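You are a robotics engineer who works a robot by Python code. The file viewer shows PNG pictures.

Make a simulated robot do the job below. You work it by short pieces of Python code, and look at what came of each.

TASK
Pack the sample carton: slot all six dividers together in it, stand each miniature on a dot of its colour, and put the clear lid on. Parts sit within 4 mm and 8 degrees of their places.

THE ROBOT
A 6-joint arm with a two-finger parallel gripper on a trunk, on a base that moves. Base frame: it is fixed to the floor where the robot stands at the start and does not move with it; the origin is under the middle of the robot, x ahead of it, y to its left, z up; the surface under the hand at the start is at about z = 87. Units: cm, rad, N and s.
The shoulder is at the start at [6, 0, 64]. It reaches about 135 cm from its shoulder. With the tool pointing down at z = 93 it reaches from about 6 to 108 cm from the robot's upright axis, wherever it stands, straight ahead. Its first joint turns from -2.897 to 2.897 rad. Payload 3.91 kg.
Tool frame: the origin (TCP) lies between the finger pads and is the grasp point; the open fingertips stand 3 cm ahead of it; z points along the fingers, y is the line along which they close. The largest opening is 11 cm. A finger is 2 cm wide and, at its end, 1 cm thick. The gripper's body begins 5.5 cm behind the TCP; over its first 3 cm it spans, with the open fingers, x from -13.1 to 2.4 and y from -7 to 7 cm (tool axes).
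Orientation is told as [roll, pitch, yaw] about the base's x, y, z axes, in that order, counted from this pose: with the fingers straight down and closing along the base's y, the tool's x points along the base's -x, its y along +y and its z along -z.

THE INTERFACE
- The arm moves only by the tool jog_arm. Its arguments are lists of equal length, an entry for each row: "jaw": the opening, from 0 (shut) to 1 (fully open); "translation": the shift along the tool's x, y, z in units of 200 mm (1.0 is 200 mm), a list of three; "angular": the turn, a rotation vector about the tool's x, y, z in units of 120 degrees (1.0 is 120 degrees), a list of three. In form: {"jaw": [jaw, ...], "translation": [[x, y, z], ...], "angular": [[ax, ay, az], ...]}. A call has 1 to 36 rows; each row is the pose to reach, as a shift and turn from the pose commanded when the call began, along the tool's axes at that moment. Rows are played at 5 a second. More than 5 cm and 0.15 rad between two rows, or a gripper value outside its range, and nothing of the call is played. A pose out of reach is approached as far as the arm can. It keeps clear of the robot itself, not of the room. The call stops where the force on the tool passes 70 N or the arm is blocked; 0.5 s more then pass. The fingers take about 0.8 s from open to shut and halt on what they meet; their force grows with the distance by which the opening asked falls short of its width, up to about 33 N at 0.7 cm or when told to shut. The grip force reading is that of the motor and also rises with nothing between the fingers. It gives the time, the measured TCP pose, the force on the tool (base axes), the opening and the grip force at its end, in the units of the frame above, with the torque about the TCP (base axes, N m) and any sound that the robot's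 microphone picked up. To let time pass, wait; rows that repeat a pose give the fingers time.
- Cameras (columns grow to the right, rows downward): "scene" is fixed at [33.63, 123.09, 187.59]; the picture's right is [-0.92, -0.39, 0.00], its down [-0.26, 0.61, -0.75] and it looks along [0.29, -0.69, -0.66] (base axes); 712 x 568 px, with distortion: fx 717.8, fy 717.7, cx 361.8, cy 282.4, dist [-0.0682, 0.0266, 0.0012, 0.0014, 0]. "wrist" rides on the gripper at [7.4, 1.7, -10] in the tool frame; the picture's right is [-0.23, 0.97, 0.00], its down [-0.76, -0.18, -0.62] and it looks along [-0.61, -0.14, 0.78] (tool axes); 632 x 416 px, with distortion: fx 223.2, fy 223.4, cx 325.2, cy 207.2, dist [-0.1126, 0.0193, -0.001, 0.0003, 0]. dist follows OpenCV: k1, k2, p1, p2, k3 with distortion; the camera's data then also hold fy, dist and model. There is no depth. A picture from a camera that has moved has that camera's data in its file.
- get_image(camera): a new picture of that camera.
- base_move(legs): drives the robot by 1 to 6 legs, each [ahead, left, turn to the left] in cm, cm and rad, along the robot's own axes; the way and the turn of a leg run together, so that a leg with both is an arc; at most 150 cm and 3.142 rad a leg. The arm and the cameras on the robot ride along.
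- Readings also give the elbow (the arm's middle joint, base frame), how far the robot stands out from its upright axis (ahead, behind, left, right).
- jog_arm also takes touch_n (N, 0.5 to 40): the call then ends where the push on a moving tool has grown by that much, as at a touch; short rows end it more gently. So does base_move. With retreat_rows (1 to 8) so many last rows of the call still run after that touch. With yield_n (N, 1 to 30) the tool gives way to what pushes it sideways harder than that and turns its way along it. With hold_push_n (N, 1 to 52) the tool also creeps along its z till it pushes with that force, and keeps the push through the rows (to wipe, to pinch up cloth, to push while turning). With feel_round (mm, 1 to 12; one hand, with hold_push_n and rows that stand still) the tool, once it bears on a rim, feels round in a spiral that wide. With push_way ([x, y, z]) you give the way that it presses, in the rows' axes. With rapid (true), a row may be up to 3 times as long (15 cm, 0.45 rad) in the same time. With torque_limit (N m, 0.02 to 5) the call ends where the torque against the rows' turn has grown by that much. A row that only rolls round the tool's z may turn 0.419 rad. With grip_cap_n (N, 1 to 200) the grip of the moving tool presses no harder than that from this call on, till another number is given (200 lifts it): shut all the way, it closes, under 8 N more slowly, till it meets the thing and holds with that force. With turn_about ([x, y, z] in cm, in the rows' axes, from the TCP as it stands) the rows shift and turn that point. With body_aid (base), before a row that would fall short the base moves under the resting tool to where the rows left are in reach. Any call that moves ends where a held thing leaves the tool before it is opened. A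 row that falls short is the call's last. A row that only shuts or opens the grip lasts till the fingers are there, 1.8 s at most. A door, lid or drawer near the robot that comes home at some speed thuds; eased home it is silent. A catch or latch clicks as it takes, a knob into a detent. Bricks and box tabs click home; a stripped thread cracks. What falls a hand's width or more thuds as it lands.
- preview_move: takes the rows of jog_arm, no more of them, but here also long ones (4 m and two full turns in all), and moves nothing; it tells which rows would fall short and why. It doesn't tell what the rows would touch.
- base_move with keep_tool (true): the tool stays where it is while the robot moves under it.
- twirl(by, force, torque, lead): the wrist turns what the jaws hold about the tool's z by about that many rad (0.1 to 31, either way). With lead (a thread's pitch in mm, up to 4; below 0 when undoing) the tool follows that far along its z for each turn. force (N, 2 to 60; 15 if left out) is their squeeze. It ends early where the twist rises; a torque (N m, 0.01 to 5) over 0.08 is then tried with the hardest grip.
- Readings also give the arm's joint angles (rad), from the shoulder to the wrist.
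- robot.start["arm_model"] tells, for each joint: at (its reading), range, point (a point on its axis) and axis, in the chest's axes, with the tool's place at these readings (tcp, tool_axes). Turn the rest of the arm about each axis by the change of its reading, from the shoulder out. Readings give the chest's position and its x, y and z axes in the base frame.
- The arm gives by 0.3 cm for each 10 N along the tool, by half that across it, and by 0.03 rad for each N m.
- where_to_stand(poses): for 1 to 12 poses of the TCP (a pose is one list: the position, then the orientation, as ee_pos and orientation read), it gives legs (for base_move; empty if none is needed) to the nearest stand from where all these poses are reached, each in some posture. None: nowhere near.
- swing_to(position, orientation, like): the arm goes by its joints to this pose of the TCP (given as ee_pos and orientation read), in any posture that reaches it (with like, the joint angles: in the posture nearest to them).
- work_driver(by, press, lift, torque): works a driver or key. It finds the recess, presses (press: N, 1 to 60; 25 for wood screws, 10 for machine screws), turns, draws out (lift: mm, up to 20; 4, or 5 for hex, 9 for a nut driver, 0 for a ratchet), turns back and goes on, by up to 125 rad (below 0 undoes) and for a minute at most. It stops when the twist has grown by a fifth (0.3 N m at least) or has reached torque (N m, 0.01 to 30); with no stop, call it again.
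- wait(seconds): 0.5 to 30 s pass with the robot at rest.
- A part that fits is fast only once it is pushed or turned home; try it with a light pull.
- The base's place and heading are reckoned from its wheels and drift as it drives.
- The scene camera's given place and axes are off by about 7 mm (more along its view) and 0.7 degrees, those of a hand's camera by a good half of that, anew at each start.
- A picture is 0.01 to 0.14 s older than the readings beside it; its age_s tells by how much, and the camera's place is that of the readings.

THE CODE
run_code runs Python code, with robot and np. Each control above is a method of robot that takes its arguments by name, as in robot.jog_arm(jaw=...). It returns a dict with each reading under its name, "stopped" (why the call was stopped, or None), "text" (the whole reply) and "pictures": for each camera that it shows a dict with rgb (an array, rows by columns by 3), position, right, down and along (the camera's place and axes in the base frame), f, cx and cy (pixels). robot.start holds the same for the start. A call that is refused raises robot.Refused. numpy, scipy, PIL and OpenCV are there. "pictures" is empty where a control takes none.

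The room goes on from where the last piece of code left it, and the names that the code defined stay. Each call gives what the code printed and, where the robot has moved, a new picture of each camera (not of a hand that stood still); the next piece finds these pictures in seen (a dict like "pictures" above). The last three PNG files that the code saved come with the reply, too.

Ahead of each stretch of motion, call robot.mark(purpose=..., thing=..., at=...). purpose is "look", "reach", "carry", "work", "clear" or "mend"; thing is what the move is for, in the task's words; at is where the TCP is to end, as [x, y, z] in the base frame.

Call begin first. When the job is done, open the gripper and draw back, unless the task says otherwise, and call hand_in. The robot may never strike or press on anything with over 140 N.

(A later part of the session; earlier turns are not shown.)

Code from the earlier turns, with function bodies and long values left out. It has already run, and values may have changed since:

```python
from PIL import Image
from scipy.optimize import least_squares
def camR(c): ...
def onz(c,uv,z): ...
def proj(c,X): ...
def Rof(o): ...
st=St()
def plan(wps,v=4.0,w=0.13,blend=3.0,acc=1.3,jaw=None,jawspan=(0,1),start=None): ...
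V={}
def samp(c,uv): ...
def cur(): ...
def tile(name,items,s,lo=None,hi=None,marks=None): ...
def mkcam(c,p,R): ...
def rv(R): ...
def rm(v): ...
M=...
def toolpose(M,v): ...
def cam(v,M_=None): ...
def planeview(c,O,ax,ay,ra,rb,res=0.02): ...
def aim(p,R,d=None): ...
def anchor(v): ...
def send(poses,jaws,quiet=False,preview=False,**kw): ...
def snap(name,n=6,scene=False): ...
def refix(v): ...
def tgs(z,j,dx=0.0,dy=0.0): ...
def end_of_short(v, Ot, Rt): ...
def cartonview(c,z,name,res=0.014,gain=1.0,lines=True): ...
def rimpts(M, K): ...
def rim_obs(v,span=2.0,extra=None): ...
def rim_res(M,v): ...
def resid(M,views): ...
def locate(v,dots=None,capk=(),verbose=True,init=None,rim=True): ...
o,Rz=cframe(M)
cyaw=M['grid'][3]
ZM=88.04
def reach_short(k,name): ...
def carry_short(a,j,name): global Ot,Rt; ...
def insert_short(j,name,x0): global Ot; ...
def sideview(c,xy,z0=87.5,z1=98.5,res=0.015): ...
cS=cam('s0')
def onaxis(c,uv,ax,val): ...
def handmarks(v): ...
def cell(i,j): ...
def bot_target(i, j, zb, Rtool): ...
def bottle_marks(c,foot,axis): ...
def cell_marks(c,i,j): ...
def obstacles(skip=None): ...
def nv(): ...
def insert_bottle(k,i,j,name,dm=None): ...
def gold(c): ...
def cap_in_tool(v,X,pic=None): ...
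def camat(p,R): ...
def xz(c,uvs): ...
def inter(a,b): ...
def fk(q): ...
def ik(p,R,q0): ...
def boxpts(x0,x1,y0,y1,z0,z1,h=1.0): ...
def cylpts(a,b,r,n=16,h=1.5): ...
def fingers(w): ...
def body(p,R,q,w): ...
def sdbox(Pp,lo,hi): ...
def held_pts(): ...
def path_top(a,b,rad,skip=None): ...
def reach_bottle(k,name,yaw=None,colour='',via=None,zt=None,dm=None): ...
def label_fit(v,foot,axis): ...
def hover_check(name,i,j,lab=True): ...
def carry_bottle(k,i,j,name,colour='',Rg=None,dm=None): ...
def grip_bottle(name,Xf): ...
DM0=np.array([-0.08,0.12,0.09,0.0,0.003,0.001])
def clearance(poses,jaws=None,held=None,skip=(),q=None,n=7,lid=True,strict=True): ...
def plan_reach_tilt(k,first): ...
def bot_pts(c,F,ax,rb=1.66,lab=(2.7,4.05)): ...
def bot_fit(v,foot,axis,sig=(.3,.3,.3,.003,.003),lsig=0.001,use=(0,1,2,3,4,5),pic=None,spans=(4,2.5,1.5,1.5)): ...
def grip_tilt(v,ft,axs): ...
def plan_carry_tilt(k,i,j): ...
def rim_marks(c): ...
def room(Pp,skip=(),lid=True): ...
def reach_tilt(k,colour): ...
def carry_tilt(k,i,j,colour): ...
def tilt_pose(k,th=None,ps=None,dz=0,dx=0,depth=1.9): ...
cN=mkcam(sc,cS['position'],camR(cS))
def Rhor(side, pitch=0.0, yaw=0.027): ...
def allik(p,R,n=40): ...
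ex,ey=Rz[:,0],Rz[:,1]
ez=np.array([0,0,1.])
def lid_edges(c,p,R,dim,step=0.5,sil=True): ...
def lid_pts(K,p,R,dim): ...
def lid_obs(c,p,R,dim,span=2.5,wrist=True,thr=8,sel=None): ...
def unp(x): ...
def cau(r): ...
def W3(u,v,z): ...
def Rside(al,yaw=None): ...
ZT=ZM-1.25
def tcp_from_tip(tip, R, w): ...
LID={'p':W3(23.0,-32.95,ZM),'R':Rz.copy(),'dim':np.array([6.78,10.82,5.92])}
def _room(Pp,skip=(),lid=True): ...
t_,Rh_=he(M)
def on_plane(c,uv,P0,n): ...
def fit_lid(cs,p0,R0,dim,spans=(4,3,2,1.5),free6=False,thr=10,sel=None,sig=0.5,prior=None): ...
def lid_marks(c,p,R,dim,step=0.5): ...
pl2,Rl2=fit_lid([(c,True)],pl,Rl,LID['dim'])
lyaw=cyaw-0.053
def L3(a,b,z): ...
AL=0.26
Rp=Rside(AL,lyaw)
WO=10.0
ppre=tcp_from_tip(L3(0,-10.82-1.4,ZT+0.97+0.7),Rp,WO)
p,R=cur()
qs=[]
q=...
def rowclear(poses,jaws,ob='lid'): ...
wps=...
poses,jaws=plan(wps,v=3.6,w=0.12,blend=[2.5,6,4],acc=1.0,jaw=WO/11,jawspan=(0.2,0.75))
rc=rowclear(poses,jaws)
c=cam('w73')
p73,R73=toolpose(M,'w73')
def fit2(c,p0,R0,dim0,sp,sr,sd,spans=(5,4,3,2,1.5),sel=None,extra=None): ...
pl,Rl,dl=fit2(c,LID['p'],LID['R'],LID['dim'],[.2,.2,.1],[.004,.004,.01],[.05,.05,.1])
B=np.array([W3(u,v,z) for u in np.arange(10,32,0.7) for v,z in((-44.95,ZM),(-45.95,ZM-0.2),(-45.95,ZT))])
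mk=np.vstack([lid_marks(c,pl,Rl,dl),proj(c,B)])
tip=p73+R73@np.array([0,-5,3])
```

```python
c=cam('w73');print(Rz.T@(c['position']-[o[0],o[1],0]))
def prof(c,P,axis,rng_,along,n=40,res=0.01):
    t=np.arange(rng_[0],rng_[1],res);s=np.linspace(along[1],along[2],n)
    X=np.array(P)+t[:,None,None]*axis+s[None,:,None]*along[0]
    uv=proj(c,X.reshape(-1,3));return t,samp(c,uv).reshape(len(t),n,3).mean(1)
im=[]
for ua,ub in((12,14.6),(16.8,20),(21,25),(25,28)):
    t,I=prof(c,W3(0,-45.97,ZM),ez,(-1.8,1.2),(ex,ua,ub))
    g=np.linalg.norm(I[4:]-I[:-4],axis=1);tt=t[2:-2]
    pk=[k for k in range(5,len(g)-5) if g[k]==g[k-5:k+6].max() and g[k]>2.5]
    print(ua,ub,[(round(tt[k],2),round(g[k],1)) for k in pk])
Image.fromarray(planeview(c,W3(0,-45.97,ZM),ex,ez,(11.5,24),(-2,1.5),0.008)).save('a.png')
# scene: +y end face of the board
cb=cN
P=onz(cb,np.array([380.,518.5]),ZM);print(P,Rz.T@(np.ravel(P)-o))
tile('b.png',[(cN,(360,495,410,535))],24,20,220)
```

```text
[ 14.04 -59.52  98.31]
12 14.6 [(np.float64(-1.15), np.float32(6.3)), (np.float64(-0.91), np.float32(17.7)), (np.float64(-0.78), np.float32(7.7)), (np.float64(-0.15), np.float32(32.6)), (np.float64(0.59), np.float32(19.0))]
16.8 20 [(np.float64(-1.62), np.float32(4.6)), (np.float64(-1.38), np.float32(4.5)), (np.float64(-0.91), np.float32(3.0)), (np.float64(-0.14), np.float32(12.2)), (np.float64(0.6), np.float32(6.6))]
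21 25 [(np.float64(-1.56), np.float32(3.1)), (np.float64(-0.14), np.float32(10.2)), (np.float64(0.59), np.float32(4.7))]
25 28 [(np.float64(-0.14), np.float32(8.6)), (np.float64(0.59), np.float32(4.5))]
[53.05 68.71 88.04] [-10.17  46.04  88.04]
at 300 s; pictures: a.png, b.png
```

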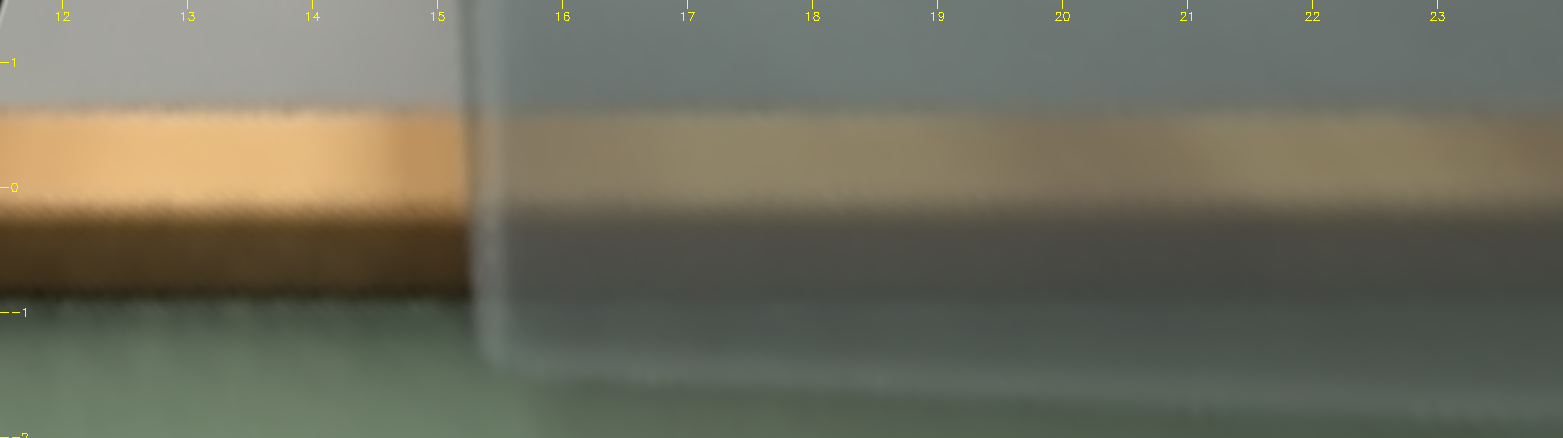

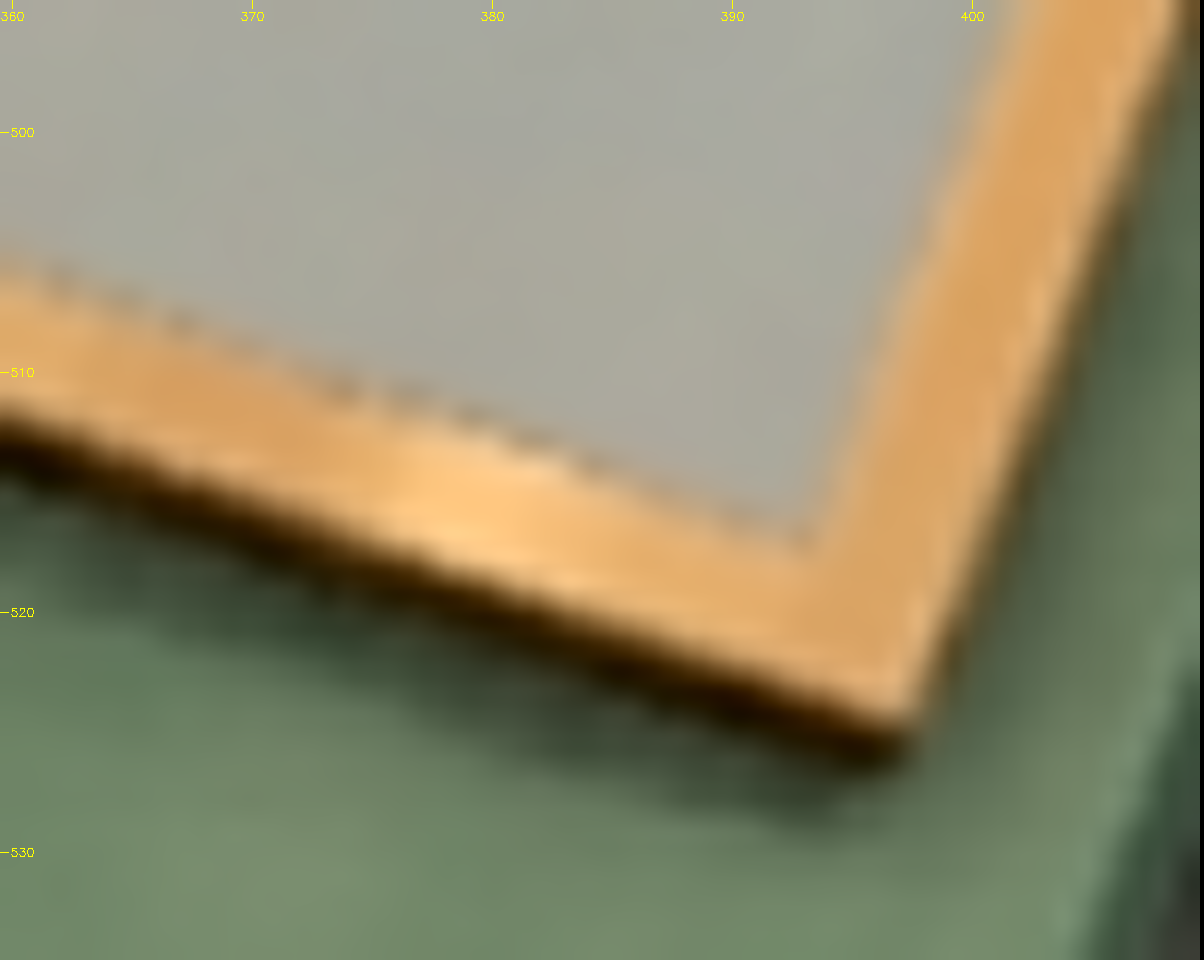

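```python
ZT=ZM-0.8
# put this view's height error into the hand offset, so that the lid lies on the mat
dz=ZM-(pl+Rl@np.array([0,-10.8,0]))[2];print('dz',dz)
st.d[2]+=dz;lyaw=rv(Rl)[2]
LID.update(p=np.array([pl[0],pl[1],ZM]),R=rm(np.array([0,0,lyaw])),dim=np.array([6.8,10.83,5.95]))
bL=LID['dim'][1]
def tip_pose(a,b,h,al,w): 
    R=Rside(al,lyaw);return aim(tcp_from_tip(L3(a,-bL+b,ZT+h),R,w),R)
p,R=cur();pa=p+st.d[:3];tip=pa+rm(st.d[3:])@R@np.array([0,-5,3]);t0=LID['R'].T@(tip-LID['p'])+[0,bL,0.8];print('tip now',t0)
n=9;poses=[];jaws=[]
for k in range(1,n+1):
    f=k/n;f=f*f*(3-2*f)*0.6+0.4*f
    w=10+np.clip((f-0.15)/0.5,0,1)
    poses.append(tip_pose(t0[0]*(1-f),t0[1]+(-0.65-t0[1])*f,t0[2]+(1.0-t0[2])*f+0.7*np.sin(np.pi*f),AL+(0.87-AL)*f,w));jaws.append(w/11)
print(rowclear(poses,jaws),rowclear(poses,jaws,'table'))
clearance(poses,jaws)
robot.mark(purpose='reach',thing='clear lid',at=poses[-1][0].tolist())
send(poses,jaws)
c=snap('w74',n=10);c=locate('w74',dots=[],rim=False)
def side_check(name,show=True,sp=(.2,.2,.2),sr=(.004,.004,.01),p0=None,R0=None):
    c=cam(name);p,R=toolpose(M,name);w=V[name]['w']
    pl,Rl,dl=fit2(c,LID['p'] if p0 is None else p0,LID['R'] if R0 is None else R0,LID['dim'],sp,sr,[.01,.01,.01])
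    tip=p+R@np.array([0,-w/2-0.05,3]);t=Rl.T@(tip-pl)+[0,dl[1],0];print('tip in lid frame (from rim edge)',t.round(2),'lid rot',rv(Rl).round(3))
    if show: tile('a.png',[(c,(170,20,450,260))],5,50,200,[np.vstack([lid_marks(c,pl,Rl,dl),proj(c,p+np.array([[x,-w/2-0.05,3] for x in(-1,0,1)])@R.T)])])
    return pl,Rl,t
pl,Rl,t=side_check('w74')
```

```text
dz 0.09174948606731448
tip now [-0.07 -1.24  1.27]
[1.2, 1.1, 1.1, 1.0, 0.9, 0.8, 0.7, 0.7, 0.6] [0.3, 0.5, 0.7, 0.8, 0.9, 0.7, 0.6, 0.4, 0.2]
rows 9 ik err 0.0 max dq 0.07 q end [ 0.42  0.54  0.    1.17  0.64  1.71 -0.39] room (8.5, ('copper', 'wall')) [(('fingers', 'table'), (0.2, 8)), (('fingers', 'lid'), (0.6, 8)), (('rail', 'table'), (3.1, 0)), (('teal', 'table'), (4.1, 0)), (('rail', 'lid'), (4.4, 8)), (('motor', 'lid'), (4.9, 8)), (('copper', 'lid'), (5.0, 8))]
t 302.5 pos [87.64, -22.76, 93.98] ori [0.702, 0.002, -0.021] F [-0.2, 0.5, 0.1] T [-0.02, -0.04, 0.0] w 10.86 gf 0.2 stop  
w74 obs [] rms None rim 0 None 
  d [-0.0934, 0.0861, 0.0441, 0.0037, 0.0019, 0.0005] sd [0.065, 0.084, 0.063] tool [87.753, -22.648, 93.997] [0.7017, 0.002, -0.0209]
fit [0.005, 0.001, -0.072, -0.001, 0.003, -0.0, -0.0, -0.0, -0.0] n 119 med 0.14 sd [0.011, 0.014, 0.02, 0.002, 0.002, 0.001, 0.01, 0.01, 0.01]
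tip in lid frame (from rim edge) [-0.   -0.51  0.19] lid rot [-0.    0.   -0.02]
at 302 s; pictures: scene, wrist, a.png
```

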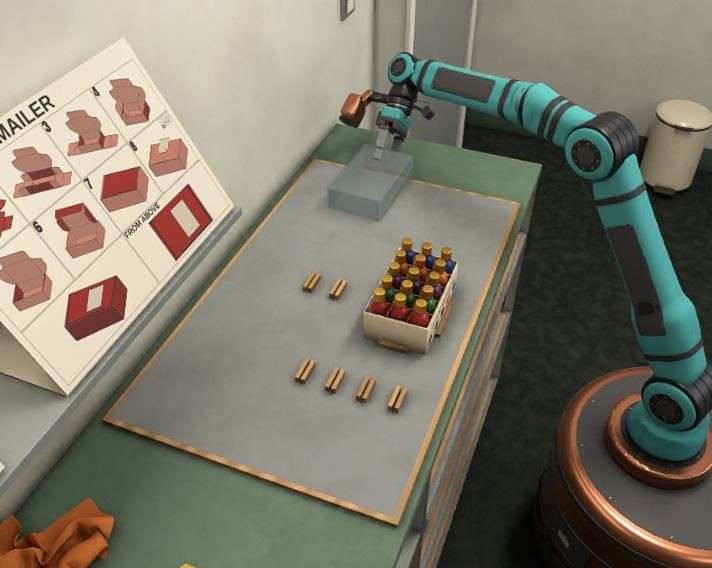

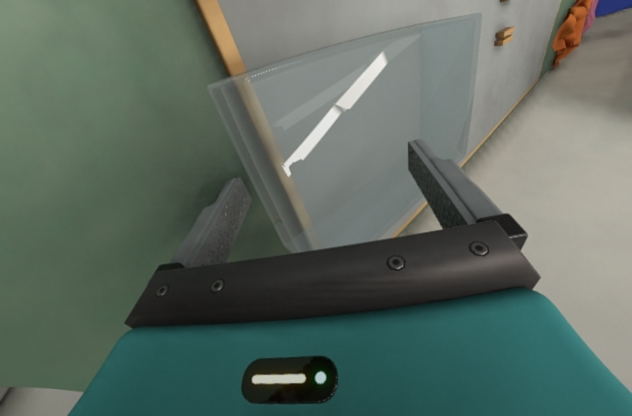

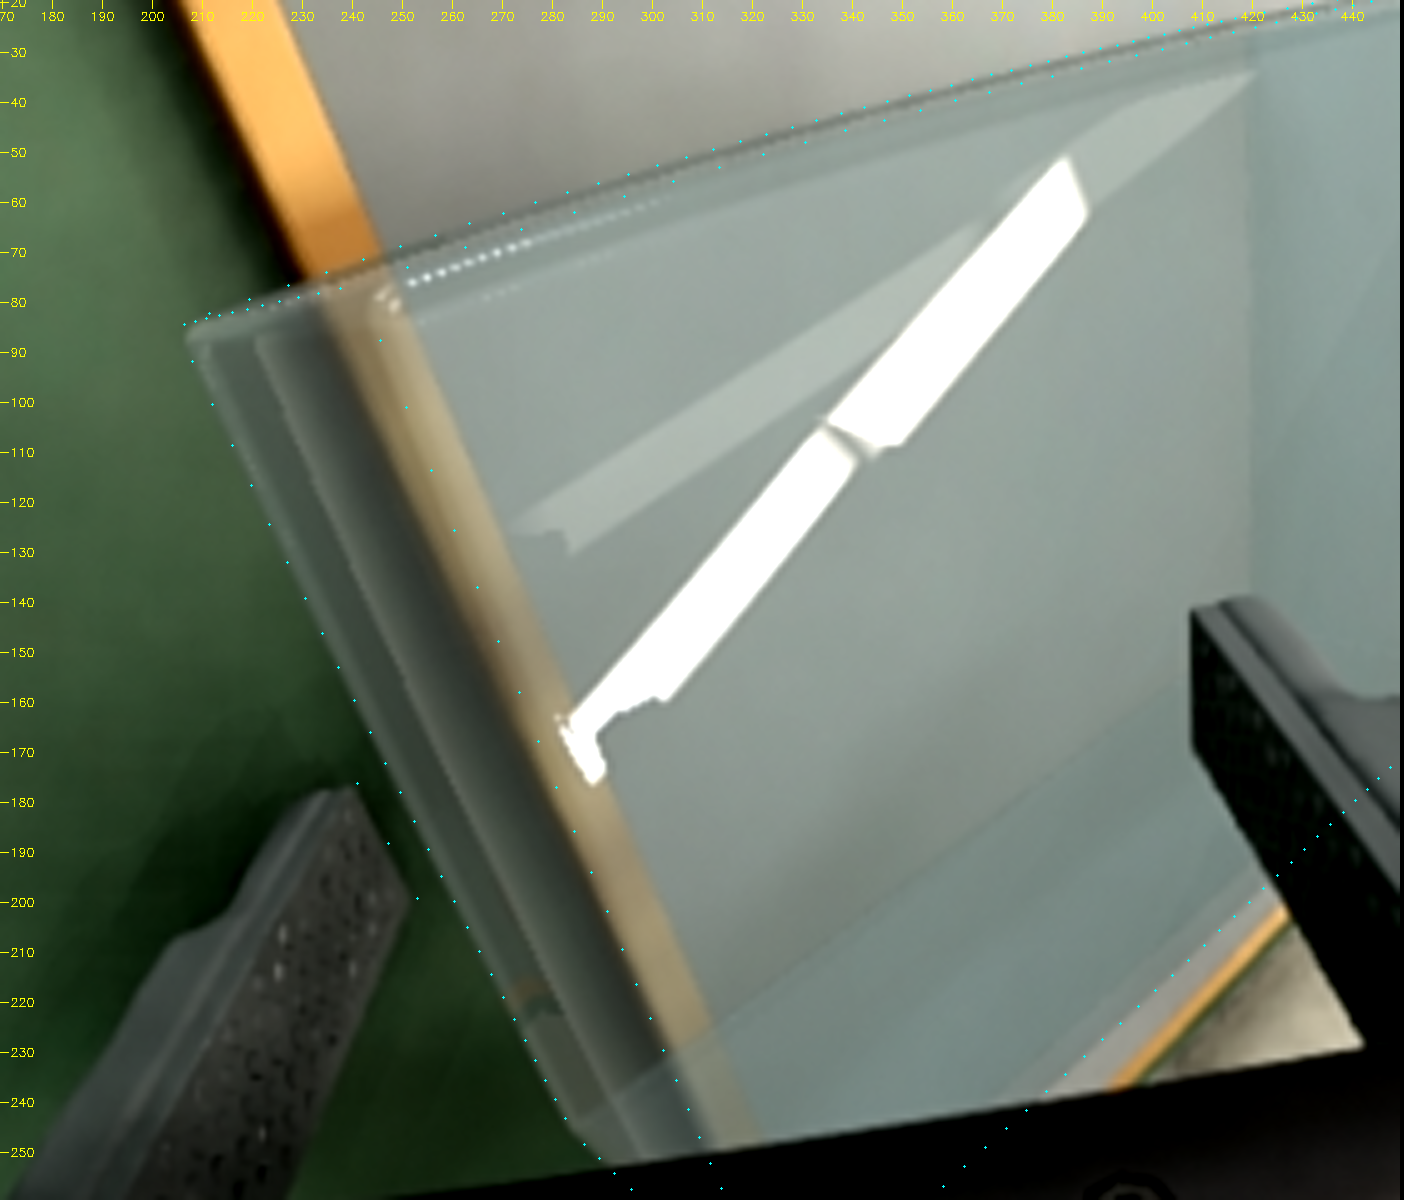

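```python
fy=LID['R'][:,1]
p,R=cur();pe=p-0.9*ez+0.15*fy
robot.mark(purpose='reach',thing='clear lid',at=pe.tolist())
poses=[(p+(pe-p)*f,R) for f in np.linspace(0,1,10)[1:]]
r=send(poses,[st.jaw]*len(poses),touch_n=2.0)
print(r['text'][:400])
c=snap('w75',n=10);c=locate('w75',dots=[],rim=False)
pl,Rl,t=side_check('w75');print(cur()[0]-p,st.exact)
```

```text
t 304.6 pos [87.79, -22.64, 93.47] ori [0.7, -0.002, -0.021] F [-0.4, -0.3, -0.2] T [0.03, 0.02, 0.03] w 10.86 gf 0.1 stop stopped in row 8: the force on the tool changed by as much as was asked; the commanded pos 
t: 304.6
ee_pos: [87.79, -22.64, 93.47]
orientation: [0.7, -0.002, -0.021]
force: [-0.4, -0.3, -0.2]
ft_torque: [0.03, 0.02, 0.03]
gripper_width: 10.86
grasp_force: 0.1
joint angles: [0.415, 0.522, 0.0, 1.194, 0.644, 1.702, -0.4]
elbow: [36.86, -13.6, 113.03]
joints allow a turn about the tool's z of: [3.316, -2.618]
robot x, y, heading: [0.06, -0.13, -0.002]
stands out: [101.0, 30.4, 30.5, 43.2]

w75 obs [] rms None rim 0 None 
  d [-0.0894, 0.0261, -0.0309, 0.0025, -0.0006, 0.0003] sd [0.084, 0.082, 0.093] tool [87.759, -22.622, 93.408] [0.7005, -0.0005, -0.0211]
fit [0.017, -0.08, -0.155, 0.001, 0.001, -0.001, -0.001, 0.001, -0.0] n 115 med 0.13 sd [0.011, 0.014, 0.02, 0.002, 0.002, 0.001, 0.01, 0.01, 0.01]
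tip in lid frame (from rim edge) [ 0.01 -0.41 -0.3 ] lid rot [ 0.    0.   -0.02]
[ 0.    0.09 -0.51] False
at 305 s; pictures: scene, wrist, a.png
```

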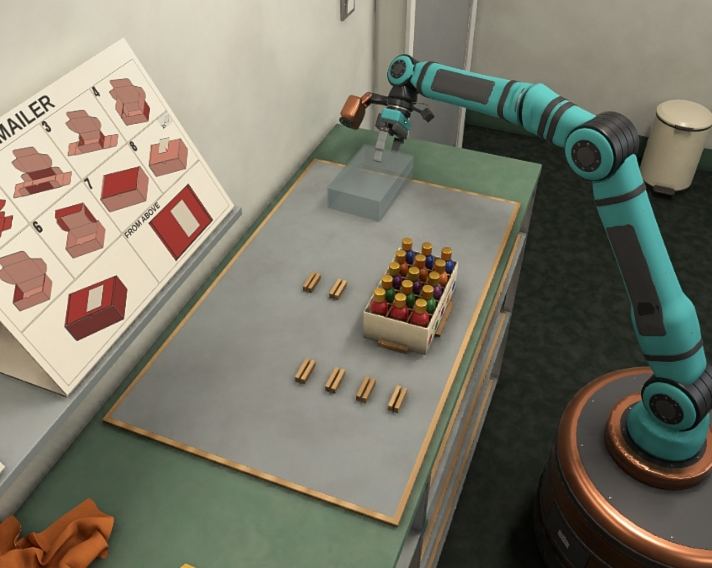

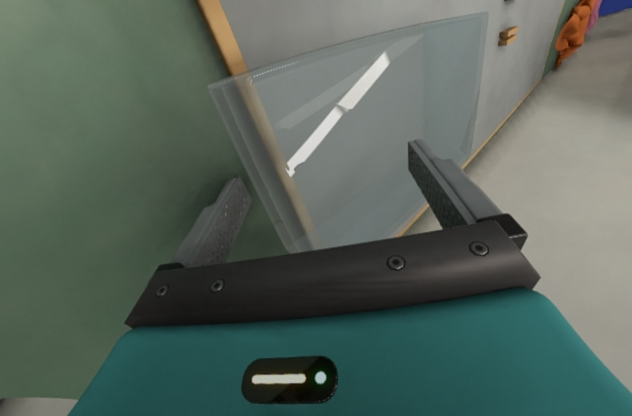

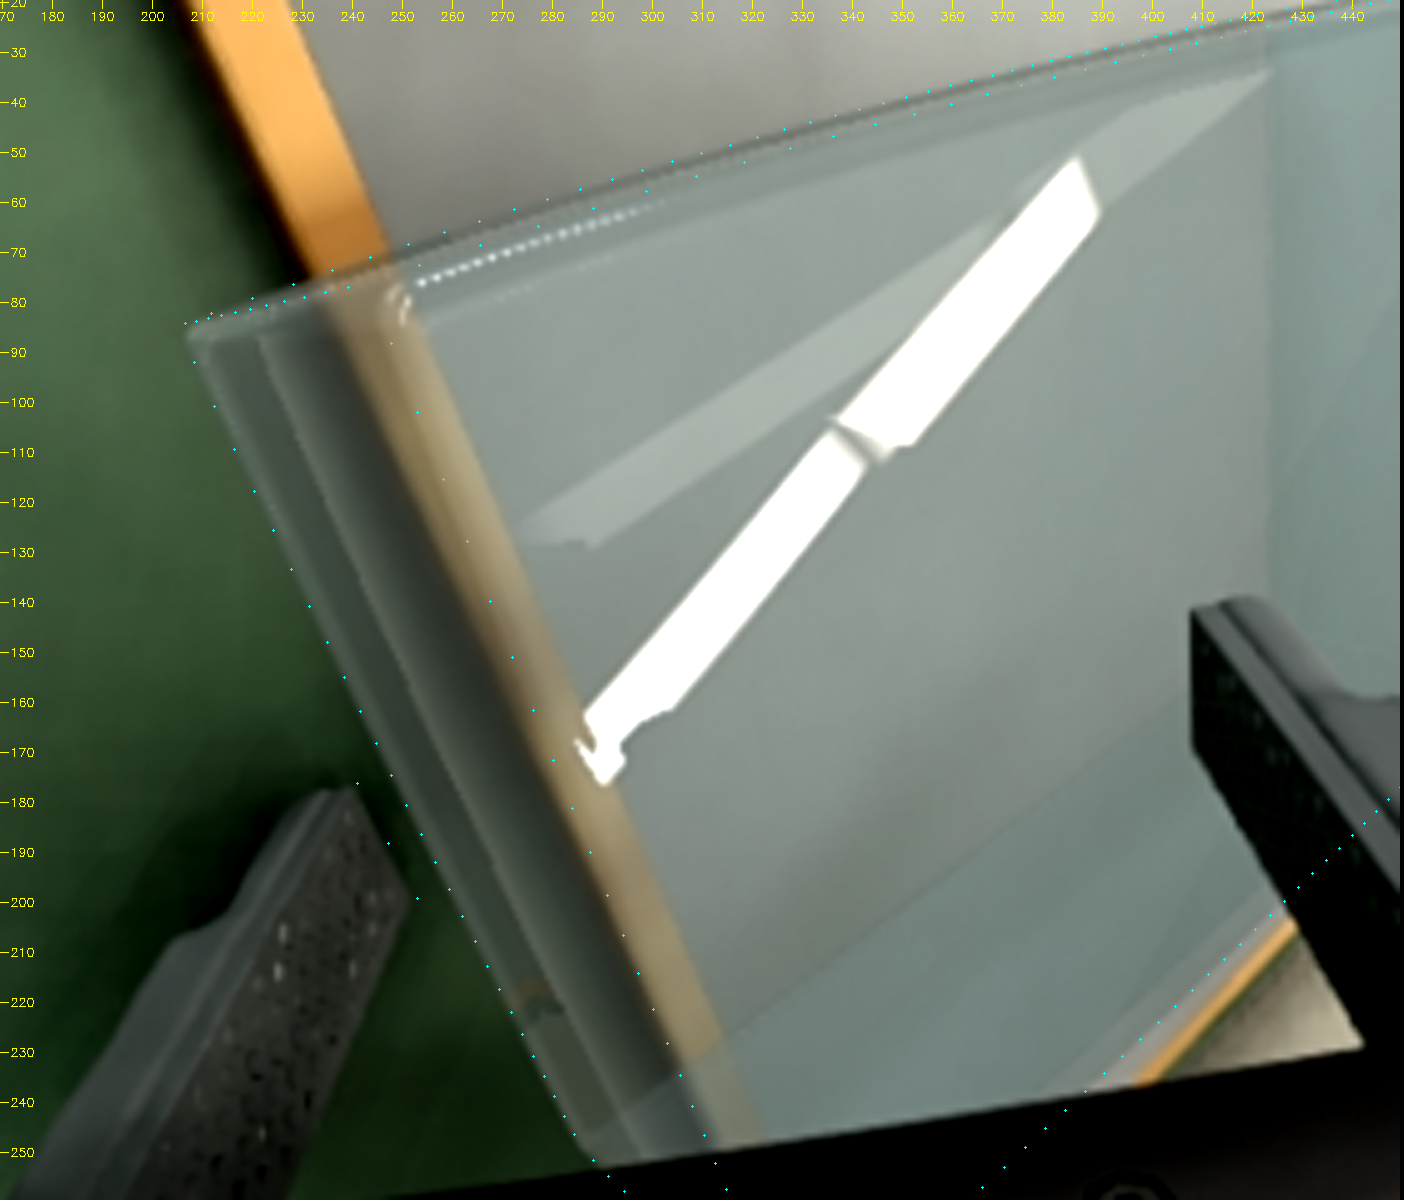

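```python
refix('w75');print(st.d)
p,R=cur()
path=[(0.2,-0.02),(0.42,-0.04),(0.64,-0.04),(0.85,-0.04),(1.05,0.05),(1.27,0.25),(1.5,0.5),(1.72,0.78),(1.9,1.0),(2.0,1.12)]
poses=[(p+a*fy+b*ez,R) for a,b in path]
robot.mark(purpose='work',thing='clear lid',at=poses[-1][0].tolist())
r=send(poses,[st.jaw]*len(poses),touch_n=9)
c=snap('w76',n=10,scene=True);c=locate('w76',dots=[],rim=False)
# lid guess: near end raised, far end on the mat
def lid_guess(fw,lift):
    ph=np.arcsin(lift/(2*bL));R=LID['R']@rm(np.array([-ph,0,0]));near=L3(0,-bL+fw,ZM+lift);return near+R[:,1]*bL,R
p0,R0=lid_guess(1.35,1.1)
pl,Rl,t=side_check('w76',sp=(.3,.3,.3),sr=(.03,.01,.02),p0=p0,R0=R0)
```

```text
[-0.09  0.01  0.06  0.   -0.    0.  ]
t 307.1 pos [87.73, -20.51, 94.56] ori [0.7, 0.0, -0.021] F [-0.6, -0.3, 0.9] T [-0.02, -0.02, 0.02] w 10.86 gf 0.2 stop  
w76 obs [] rms None rim 0 None 
  d [-0.0695, 0.1569, 0.0799, 0.002, 0.0014, 0.0002] sd [0.063, 0.06, 0.058] tool [87.825, -20.476, 94.547] [0.7, 0.0015, -0.0212]
fit [0.042, -0.063, 0.416, -0.041, 0.006, 0.005, 0.001, -0.0, 0.0] n 108 med 0.39 sd [0.012, 0.018, 0.031, 0.003, 0.002, 0.001, 0.01, 0.01, 0.01]
tip in lid frame (from rim edge) [-0.07  0.45 -1.24] lid rot [-0.09  0.01 -0.02]
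at 307 s; pictures: scene, wrist, a.png
```

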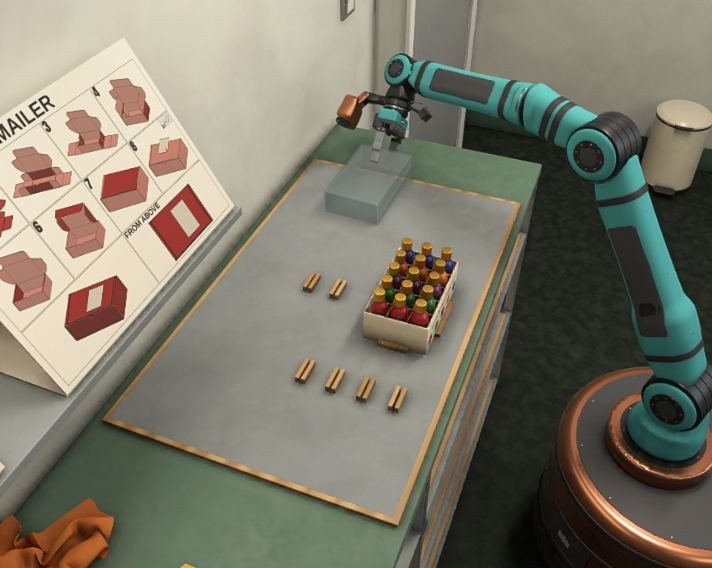

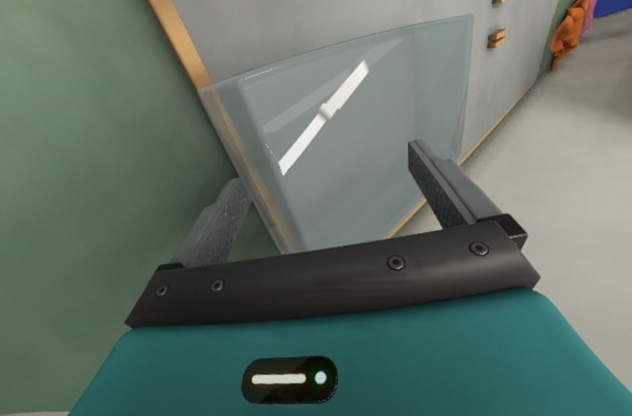

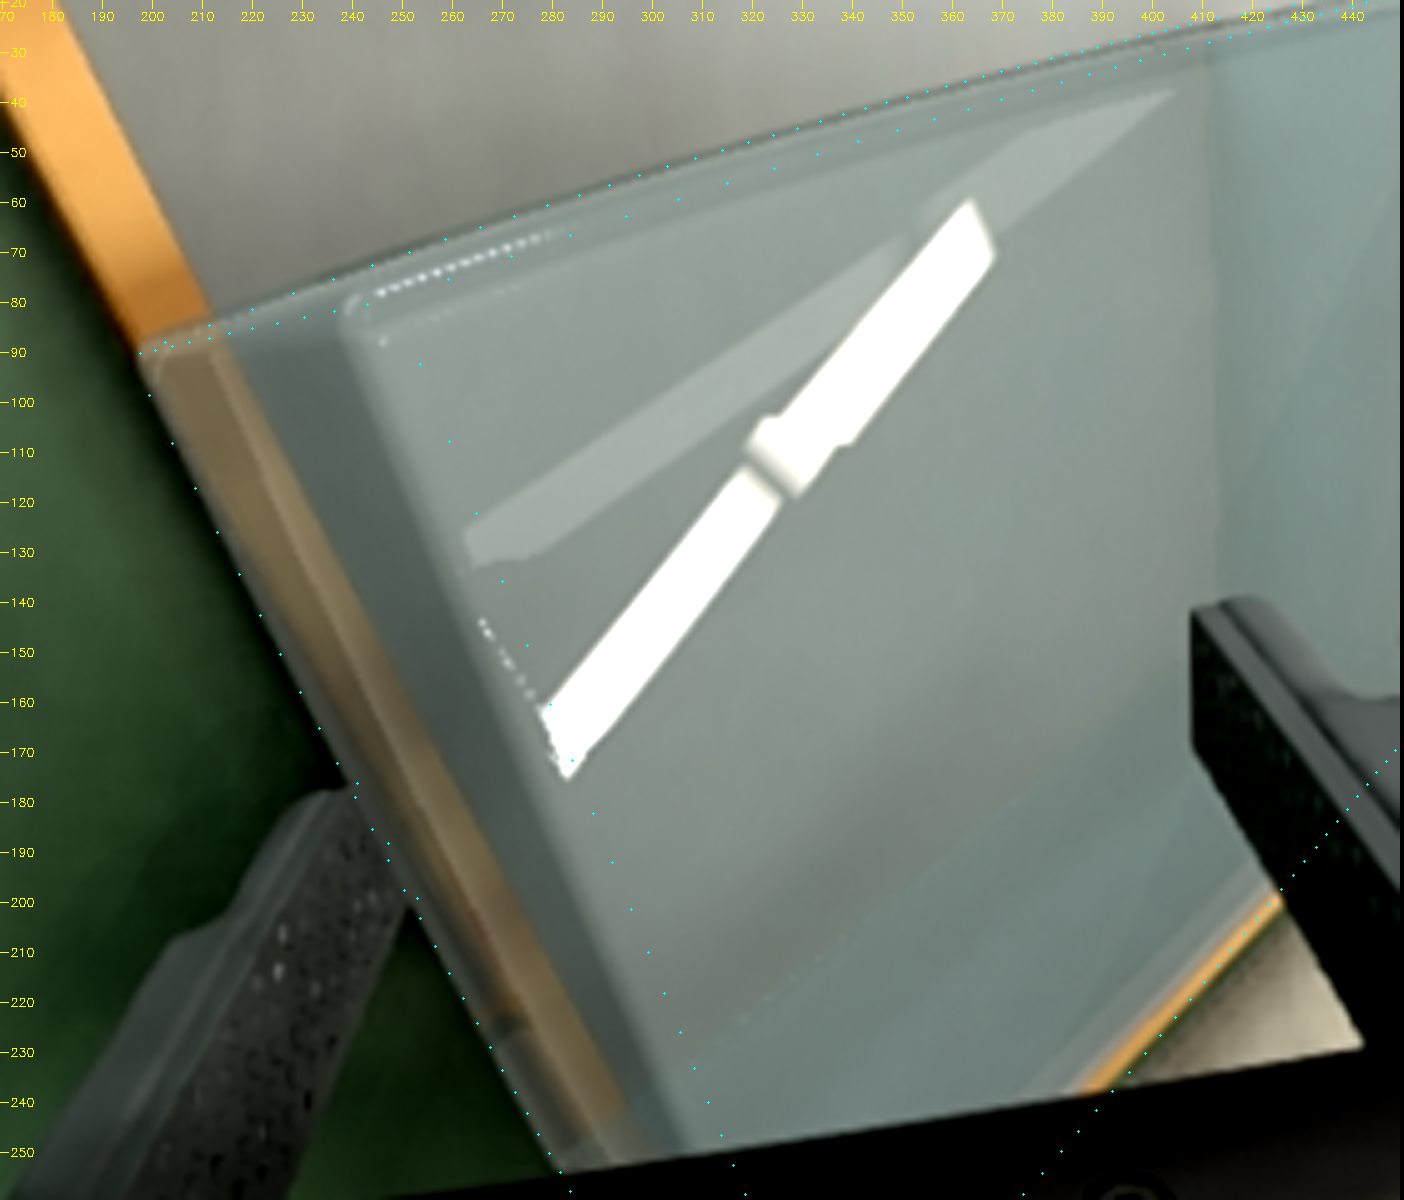

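```python
c=cam('w76');cs_=mkcam(V['w76_s'],cS['position'],camR(cS))
best=[]
for lift in(0,0.4,0.8,1.1):
  for fw in(1.3,1.6):
    p0,R0=lid_guess(fw,lift)
    pl,Rl,dl=fit2(c,p0,R0,LID['dim'],(.3,.3,.3),(.03,.01,.02),[.01]*3,spans=(4,3,2,1.5))
    p,R=toolpose(M,'w76');tip=p+R@np.array([0,-5.5,3]);t=Rl.T@(tip-pl)+[0,dl[1],0]
    print(lift,fw,'tip',t.round(2),'rot',rv(Rl).round(3),'near z',(pl-Rl[:,1]*bL)[2].round(2),'far z',(pl+Rl[:,1]*bL)[2].round(2))
    best.append((pl,Rl))
tile('a.png',[(c,(215,150,285,225))],16,30,150)
tile('b.png',[(cs_,(315,135,420,230))],9,60,190,[lid_marks(cs_,*lid_guess(1.5,1.0),LID['dim'])])
```

```text
fit [0.052, 0.093, 0.689, -0.067, 0.006, 0.006, 0.002, -0.001, 0.001] n 109 med 0.41 sd [0.012, 0.017, 0.028, 0.003, 0.002, 0.001, 0.01, 0.01, 0.01]
0 1.3 tip [-0.09  0.27 -0.73] rot [-0.07  0.01 -0.02] near z 89.45 far z 88.01
fit [0.046, -0.205, 0.688, -0.067, 0.006, 0.006, 0.002, -0.0, 0.001] n 109 med 0.42 sd [0.012, 0.017, 0.028, 0.003, 0.002, 0.001, 0.01, 0.01, 0.01]
0 1.6 tip [-0.09  0.27 -0.73] rot [-0.07  0.01 -0.02] near z 89.45 far z 88.0
fit [0.052, 0.084, 0.515, -0.051, 0.006, 0.006, 0.001, -0.0, 0.001] n 107 med 0.41 sd [0.012, 0.017, 0.029, 0.003, 0.002, 0.001, 0.01, 0.01, 0.01]
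0.4 1.3 tip [-0.09  0.28 -0.78] rot [-0.07  0.01 -0.02] near z 89.5 far z 88.01
fit [0.046, -0.214, 0.513, -0.051, 0.006, 0.006, 0.001, -0.0, 0.001] n 107 med 0.41 sd [0.012, 0.017, 0.029, 0.003, 0.002, 0.001, 0.01, 0.01, 0.01]
0.4 1.6 tip [-0.09  0.28 -0.77] rot [-0.07  0.01 -0.02] near z 89.5 far z 88.0
fit [0.044, -0.017, 0.561, -0.054, 0.006, 0.005, 0.001, -0.0, 0.001] n 108 med 0.38 sd [0.012, 0.018, 0.03, 0.003, 0.002, 0.001, 0.01, 0.01, 0.01]
0.8 1.3 tip [-0.07  0.43 -1.25] rot [-0.09  0.01 -0.02] near z 89.99 far z 88.01
fit [0.037, -0.315, 0.559, -0.054, 0.006, 0.005, 0.001, -0.0, 0.001] n 108 med 0.38 sd [0.012, 0.018, 0.03, 0.003, 0.002, 0.001, 0.01, 0.01, 0.01]
0.8 1.6 tip [-0.07  0.43 -1.24] rot [-0.09  0.01 -0.02] near z 89.98 far z 88.01
fit [0.043, -0.013, 0.416, -0.041, 0.006, 0.005, 0.001, -0.0, 0.0] n 108 med 0.39 sd [0.012, 0.018, 0.031, 0.003, 0.002, 0.001, 0.01, 0.01, 0.01]
1.1 1.3 tip [-0.07  0.43 -1.26] rot [-0.09  0.01 -0.02] near z 90.0 far z 88.01
fit [0.04, -0.244, 0.264, -0.028, 0.006, 0.006, -0.0, 0.001, 0.0] n 104 med 0.4 sd [0.012, 0.021, 0.04, 0.004, 0.002, 0.001, 0.01, 0.01, 0.01]
1.1 1.6 tip [-0.08  0.34 -0.97] rot [-0.08  0.01 -0.02] near z 89.7 far z 88.0
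at 307 s; pictures: a.png, b.png
```

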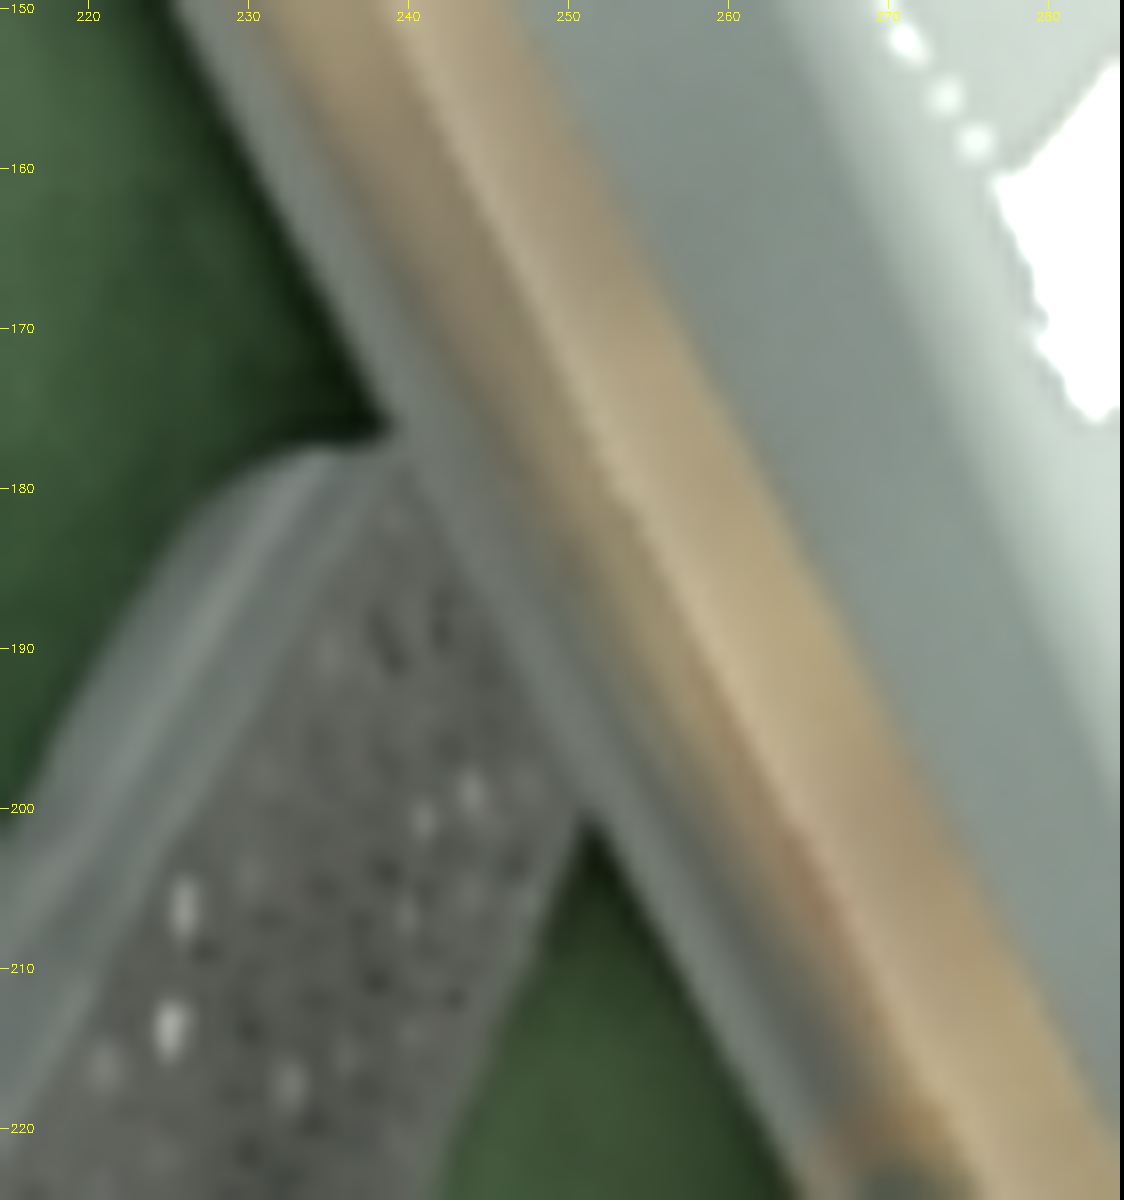

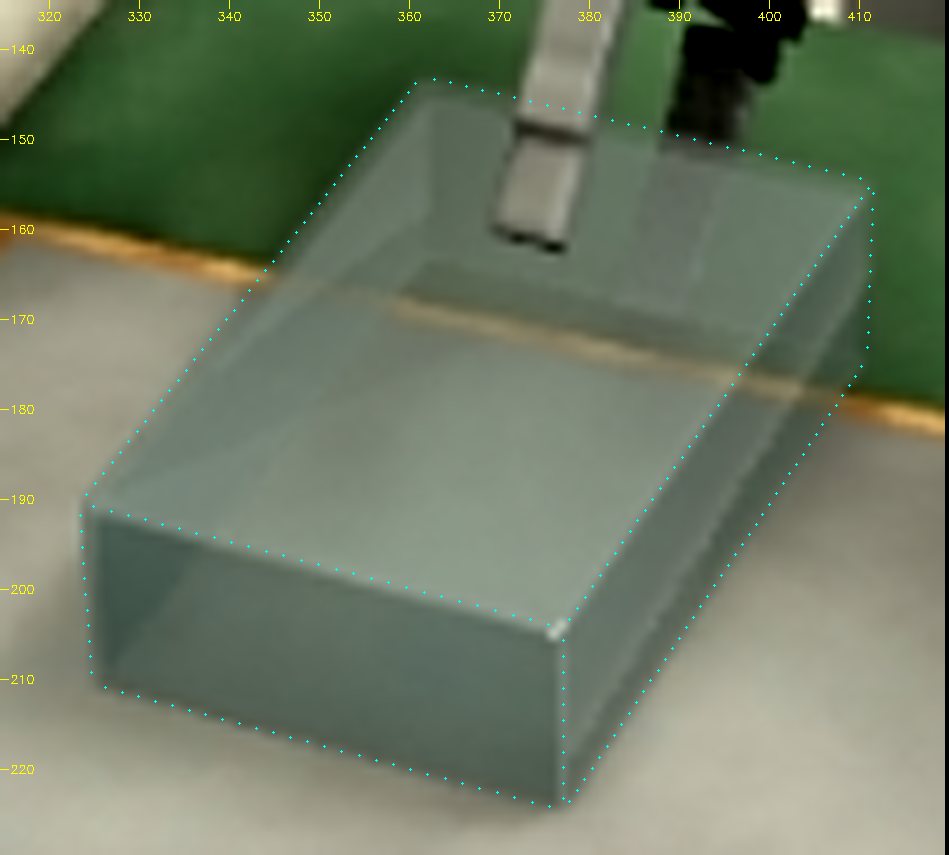

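```python
def overlap(name,w=None,show=True,xs=((-5,-1.6),(1.5,5))):
    w=V[name]['w'] if w is None else w
    ct=mkcam(V[name],t_,Rh_);y0=-w/2-0.07
    out=[]
    for xa,xb in xs:
        t,I=prof(ct,[0,y0,0],np.array([0,0,1.]),(0.5,4.5),(np.array([1.,0,0]),xa,xb),res=0.02)
        g=np.linalg.norm(I[6:]-I[:-6],axis=1);tt=t[3:-3]
        out.append([(round(float(tt[k]),2),round(float(g[k]),1)) for k in range(8,len(g)-8) if g[k]==g[k-8:k+9].max() and g[k]>3])
    if show: return out,planeview(ct,[0,y0,0],[1,0,0],[0,0,1],(-3,3),(0,4.5),0.008)
    return out
o1,im1=overlap('w75',xs=((-0.7,0.7),));o2,im2=overlap('w76',xs=((-2.6,-1.3),(1.5,2.6)))
print('tip edge',o1,'rim',o2)
Image.fromarray(np.clip(np.hstack([im1,im2]).astype(float)*1.6,0,255).astype(np.uint8)).save('a.png')
```

```text
tip edge [[(2.9, 16.6), (3.32, 3.1), (4.02, 19.8)]] rim [[(2.8, 27.5), (3.26, 6.5), (3.92, 6.7)], [(1.84, 4.0), (2.48, 6.2), (2.82, 35.9), (3.28, 4.2), (3.56, 5.8)]]
at 307 s; pictures: a.png
```

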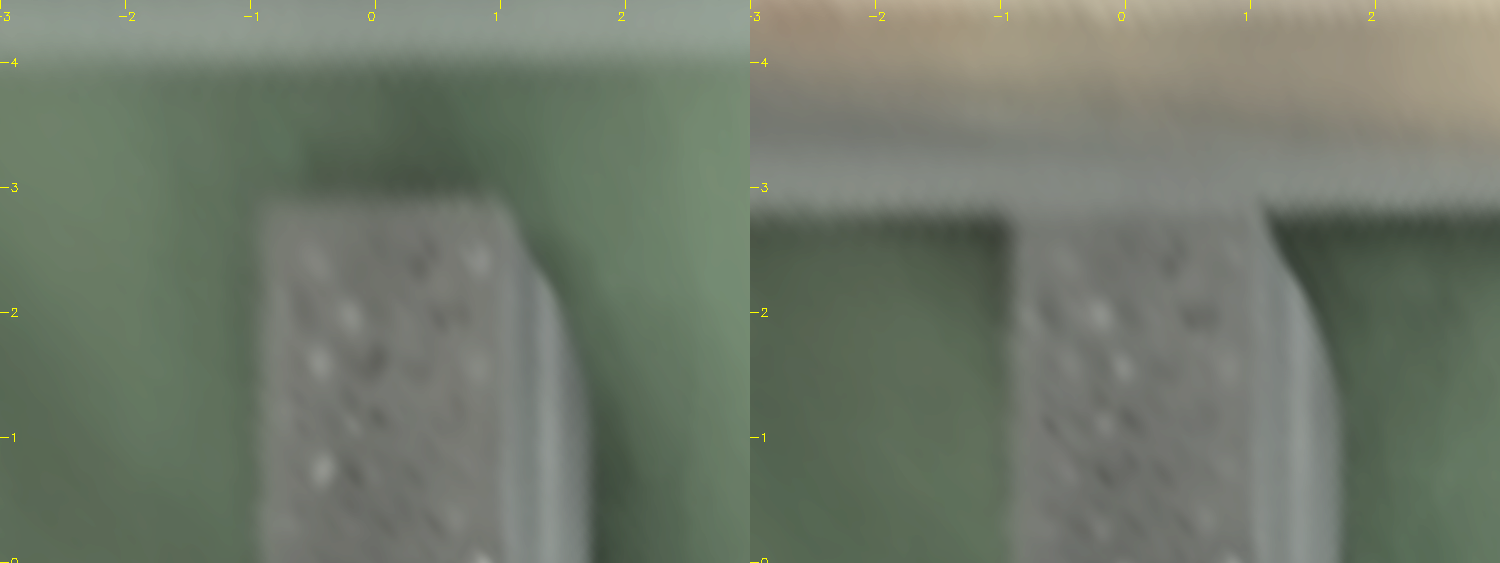

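```python
p,R=cur();W0=10.86
piv=np.array([0,-W0/2,2.75]);P0=p+R@piv;ax=LID['R'][:,0]
n=11;poses=[];jaws=[]
for k in range(1,n+1):
    f=k/n;g=f*f*(3-2*f)*0.5+0.5*f
    Rk=rm(ax*(0.87-0.35)*g)@R
    Pk=P0+fy*2.8*(0.5*f+0.5*g)+ez*0.55*min(1,1.3*g)
    poses.append((Pk-Rk@piv,Rk));jaws.append((11-3.6*np.clip((k-5)/6,0,1))/11)
print([round(float(room(pp+st.d[:3]+fingers(W0)@RR.T,lid=False)['table'].min()),2) for pp,RR in poses])
clearance(poses,jaws,lid=False)
robot.mark(purpose='work',thing='clear lid',at=poses[-1][0].tolist())
r=send(poses,jaws,touch_n=9)
c=snap('w77',n=10,scene=True);c=locate('w77',dots=[],rim=False)
o2,im2=overlap('w77',xs=((-2.6,-1.3),(1.5,2.6)));print(o2)
Image.fromarray(np.clip(im2.astype(float)*1.3,0,255).astype(np.uint8)).save('a.png')
```

```text
[0.63, 0.48, 0.31, 0.22, 0.28, 0.34, 0.4, 0.45, 0.44, 0.44, 0.43]
rows 11 ik err 0.0 max dq 0.05 q end [ 0.46  0.58  0.    1.22  1.1   1.88 -0.39] room (8.4, ('copper', 'wall')) [(('fingers', 'table'), (0.1, 4)), (('rail', 'table'), (4.7, 10)), (('teal', 'table'), (5.8, 10)), (('copper', 'table'), (7.3, 10)), (('flange', 'table'), (8.4, 10)), (('copper', 'wall'), (8.4, 0)), (('motor', 'table'), (8.6, 10))]
t 309.8 pos [87.8, -20.89, 95.6] ori [1.218, -0.001, -0.022] F [0.8, -0.1, -0.8] T [-0.03, -0.02, -0.01] w 7.37 gf 0.3 stop  
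w77 obs [] rms None rim 0 None 
  d [-0.0618, 0.1627, 0.0858, -0.0007, -0.0001, 0.0012] sd [0.058, 0.065, 0.06] tool [87.826, -20.768, 95.552] [1.9752, -0.0204, 3.1121]
[[], [(2.9, 4.6), (3.34, 3.2)]]
at 310 s; pictures: scene, wrist, a.png
```

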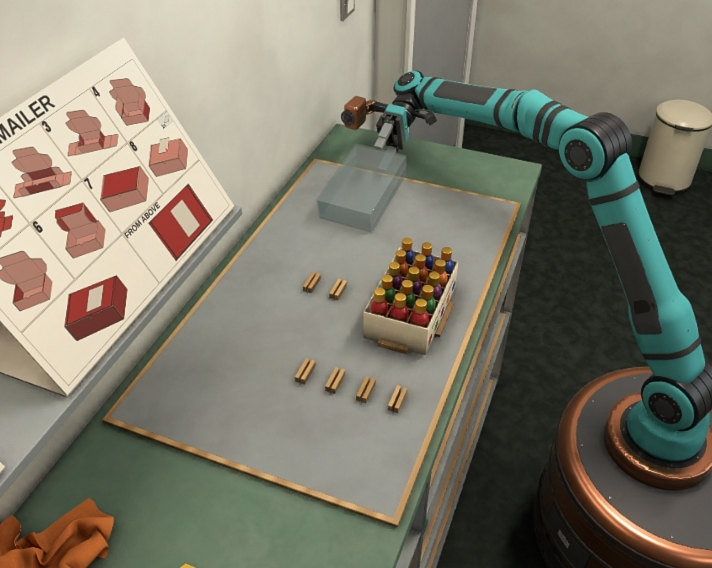

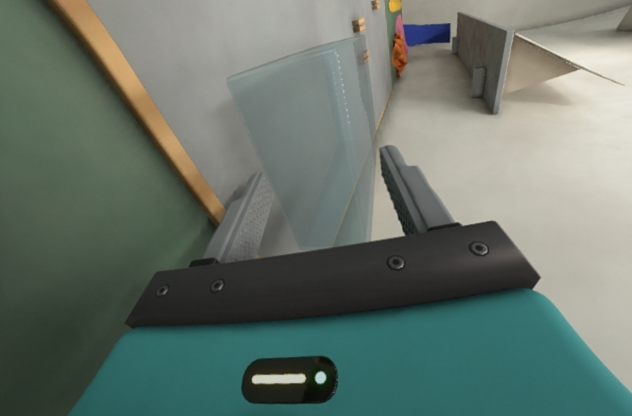

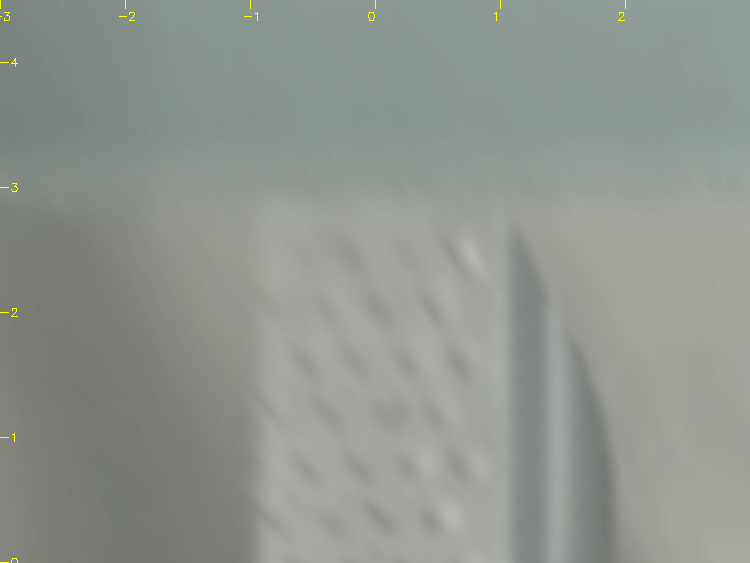

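```python
p,R=cur()
robot.mark(purpose='reach',thing='clear lid',at=p.tolist())
r=send([(p,R)]*5,[6.9/11,6.4/11,5.9/11,0,0],grip_cap_n=13)
print(r['text'][:300])
c=snap('w78',n=10,scene=True);c=locate('w78',dots=[],rim=False)
o2,im2=overlap('w78',xs=((-2.6,-1.3),(1.5,2.6)));print(o2)
tile('a.png',[(c,(210,30,400,260))],6,60,200)
```

```text
t 311.1 pos [87.77, -20.87, 95.6] ori [1.221, 0.0, -0.02] F [-0.1, -0.7, -0.7] T [-0.15, -0.03, 0.02] w 6.08 gf 12.7 stop  
   mean force [-0.11, -0.24, -0.27]
t: 311.1
ee_pos: [87.77, -20.87, 95.6]
orientation: [1.221, 0.0, -0.02]
force: [-0.1, -0.7, -0.7]
mean force: [-0.11, -0.24, -0.27]
ft_torque: [-0.15, -0.03, 0.02]
gripper_width: 6.08
grasp_force: 12.7
joint angles: [0.459, 0.569, 0.0, 1.237, 1.105, 1.88, -0.393]
elbow: [38.22, -15.73, 111.29]
joint
w78 obs [] rms None rim 0 None 
  d [-0.0415, 0.1696, 0.1425, 0.0002, -0.0394, 0.0014] sd [0.066, 0.064, 0.069] tool [87.846, -20.761, 95.608] [1.9731, 0.0189, 3.1123]
[[], [(2.84, 5.1)]]
at 311 s; pictures: scene, wrist, a.png
```

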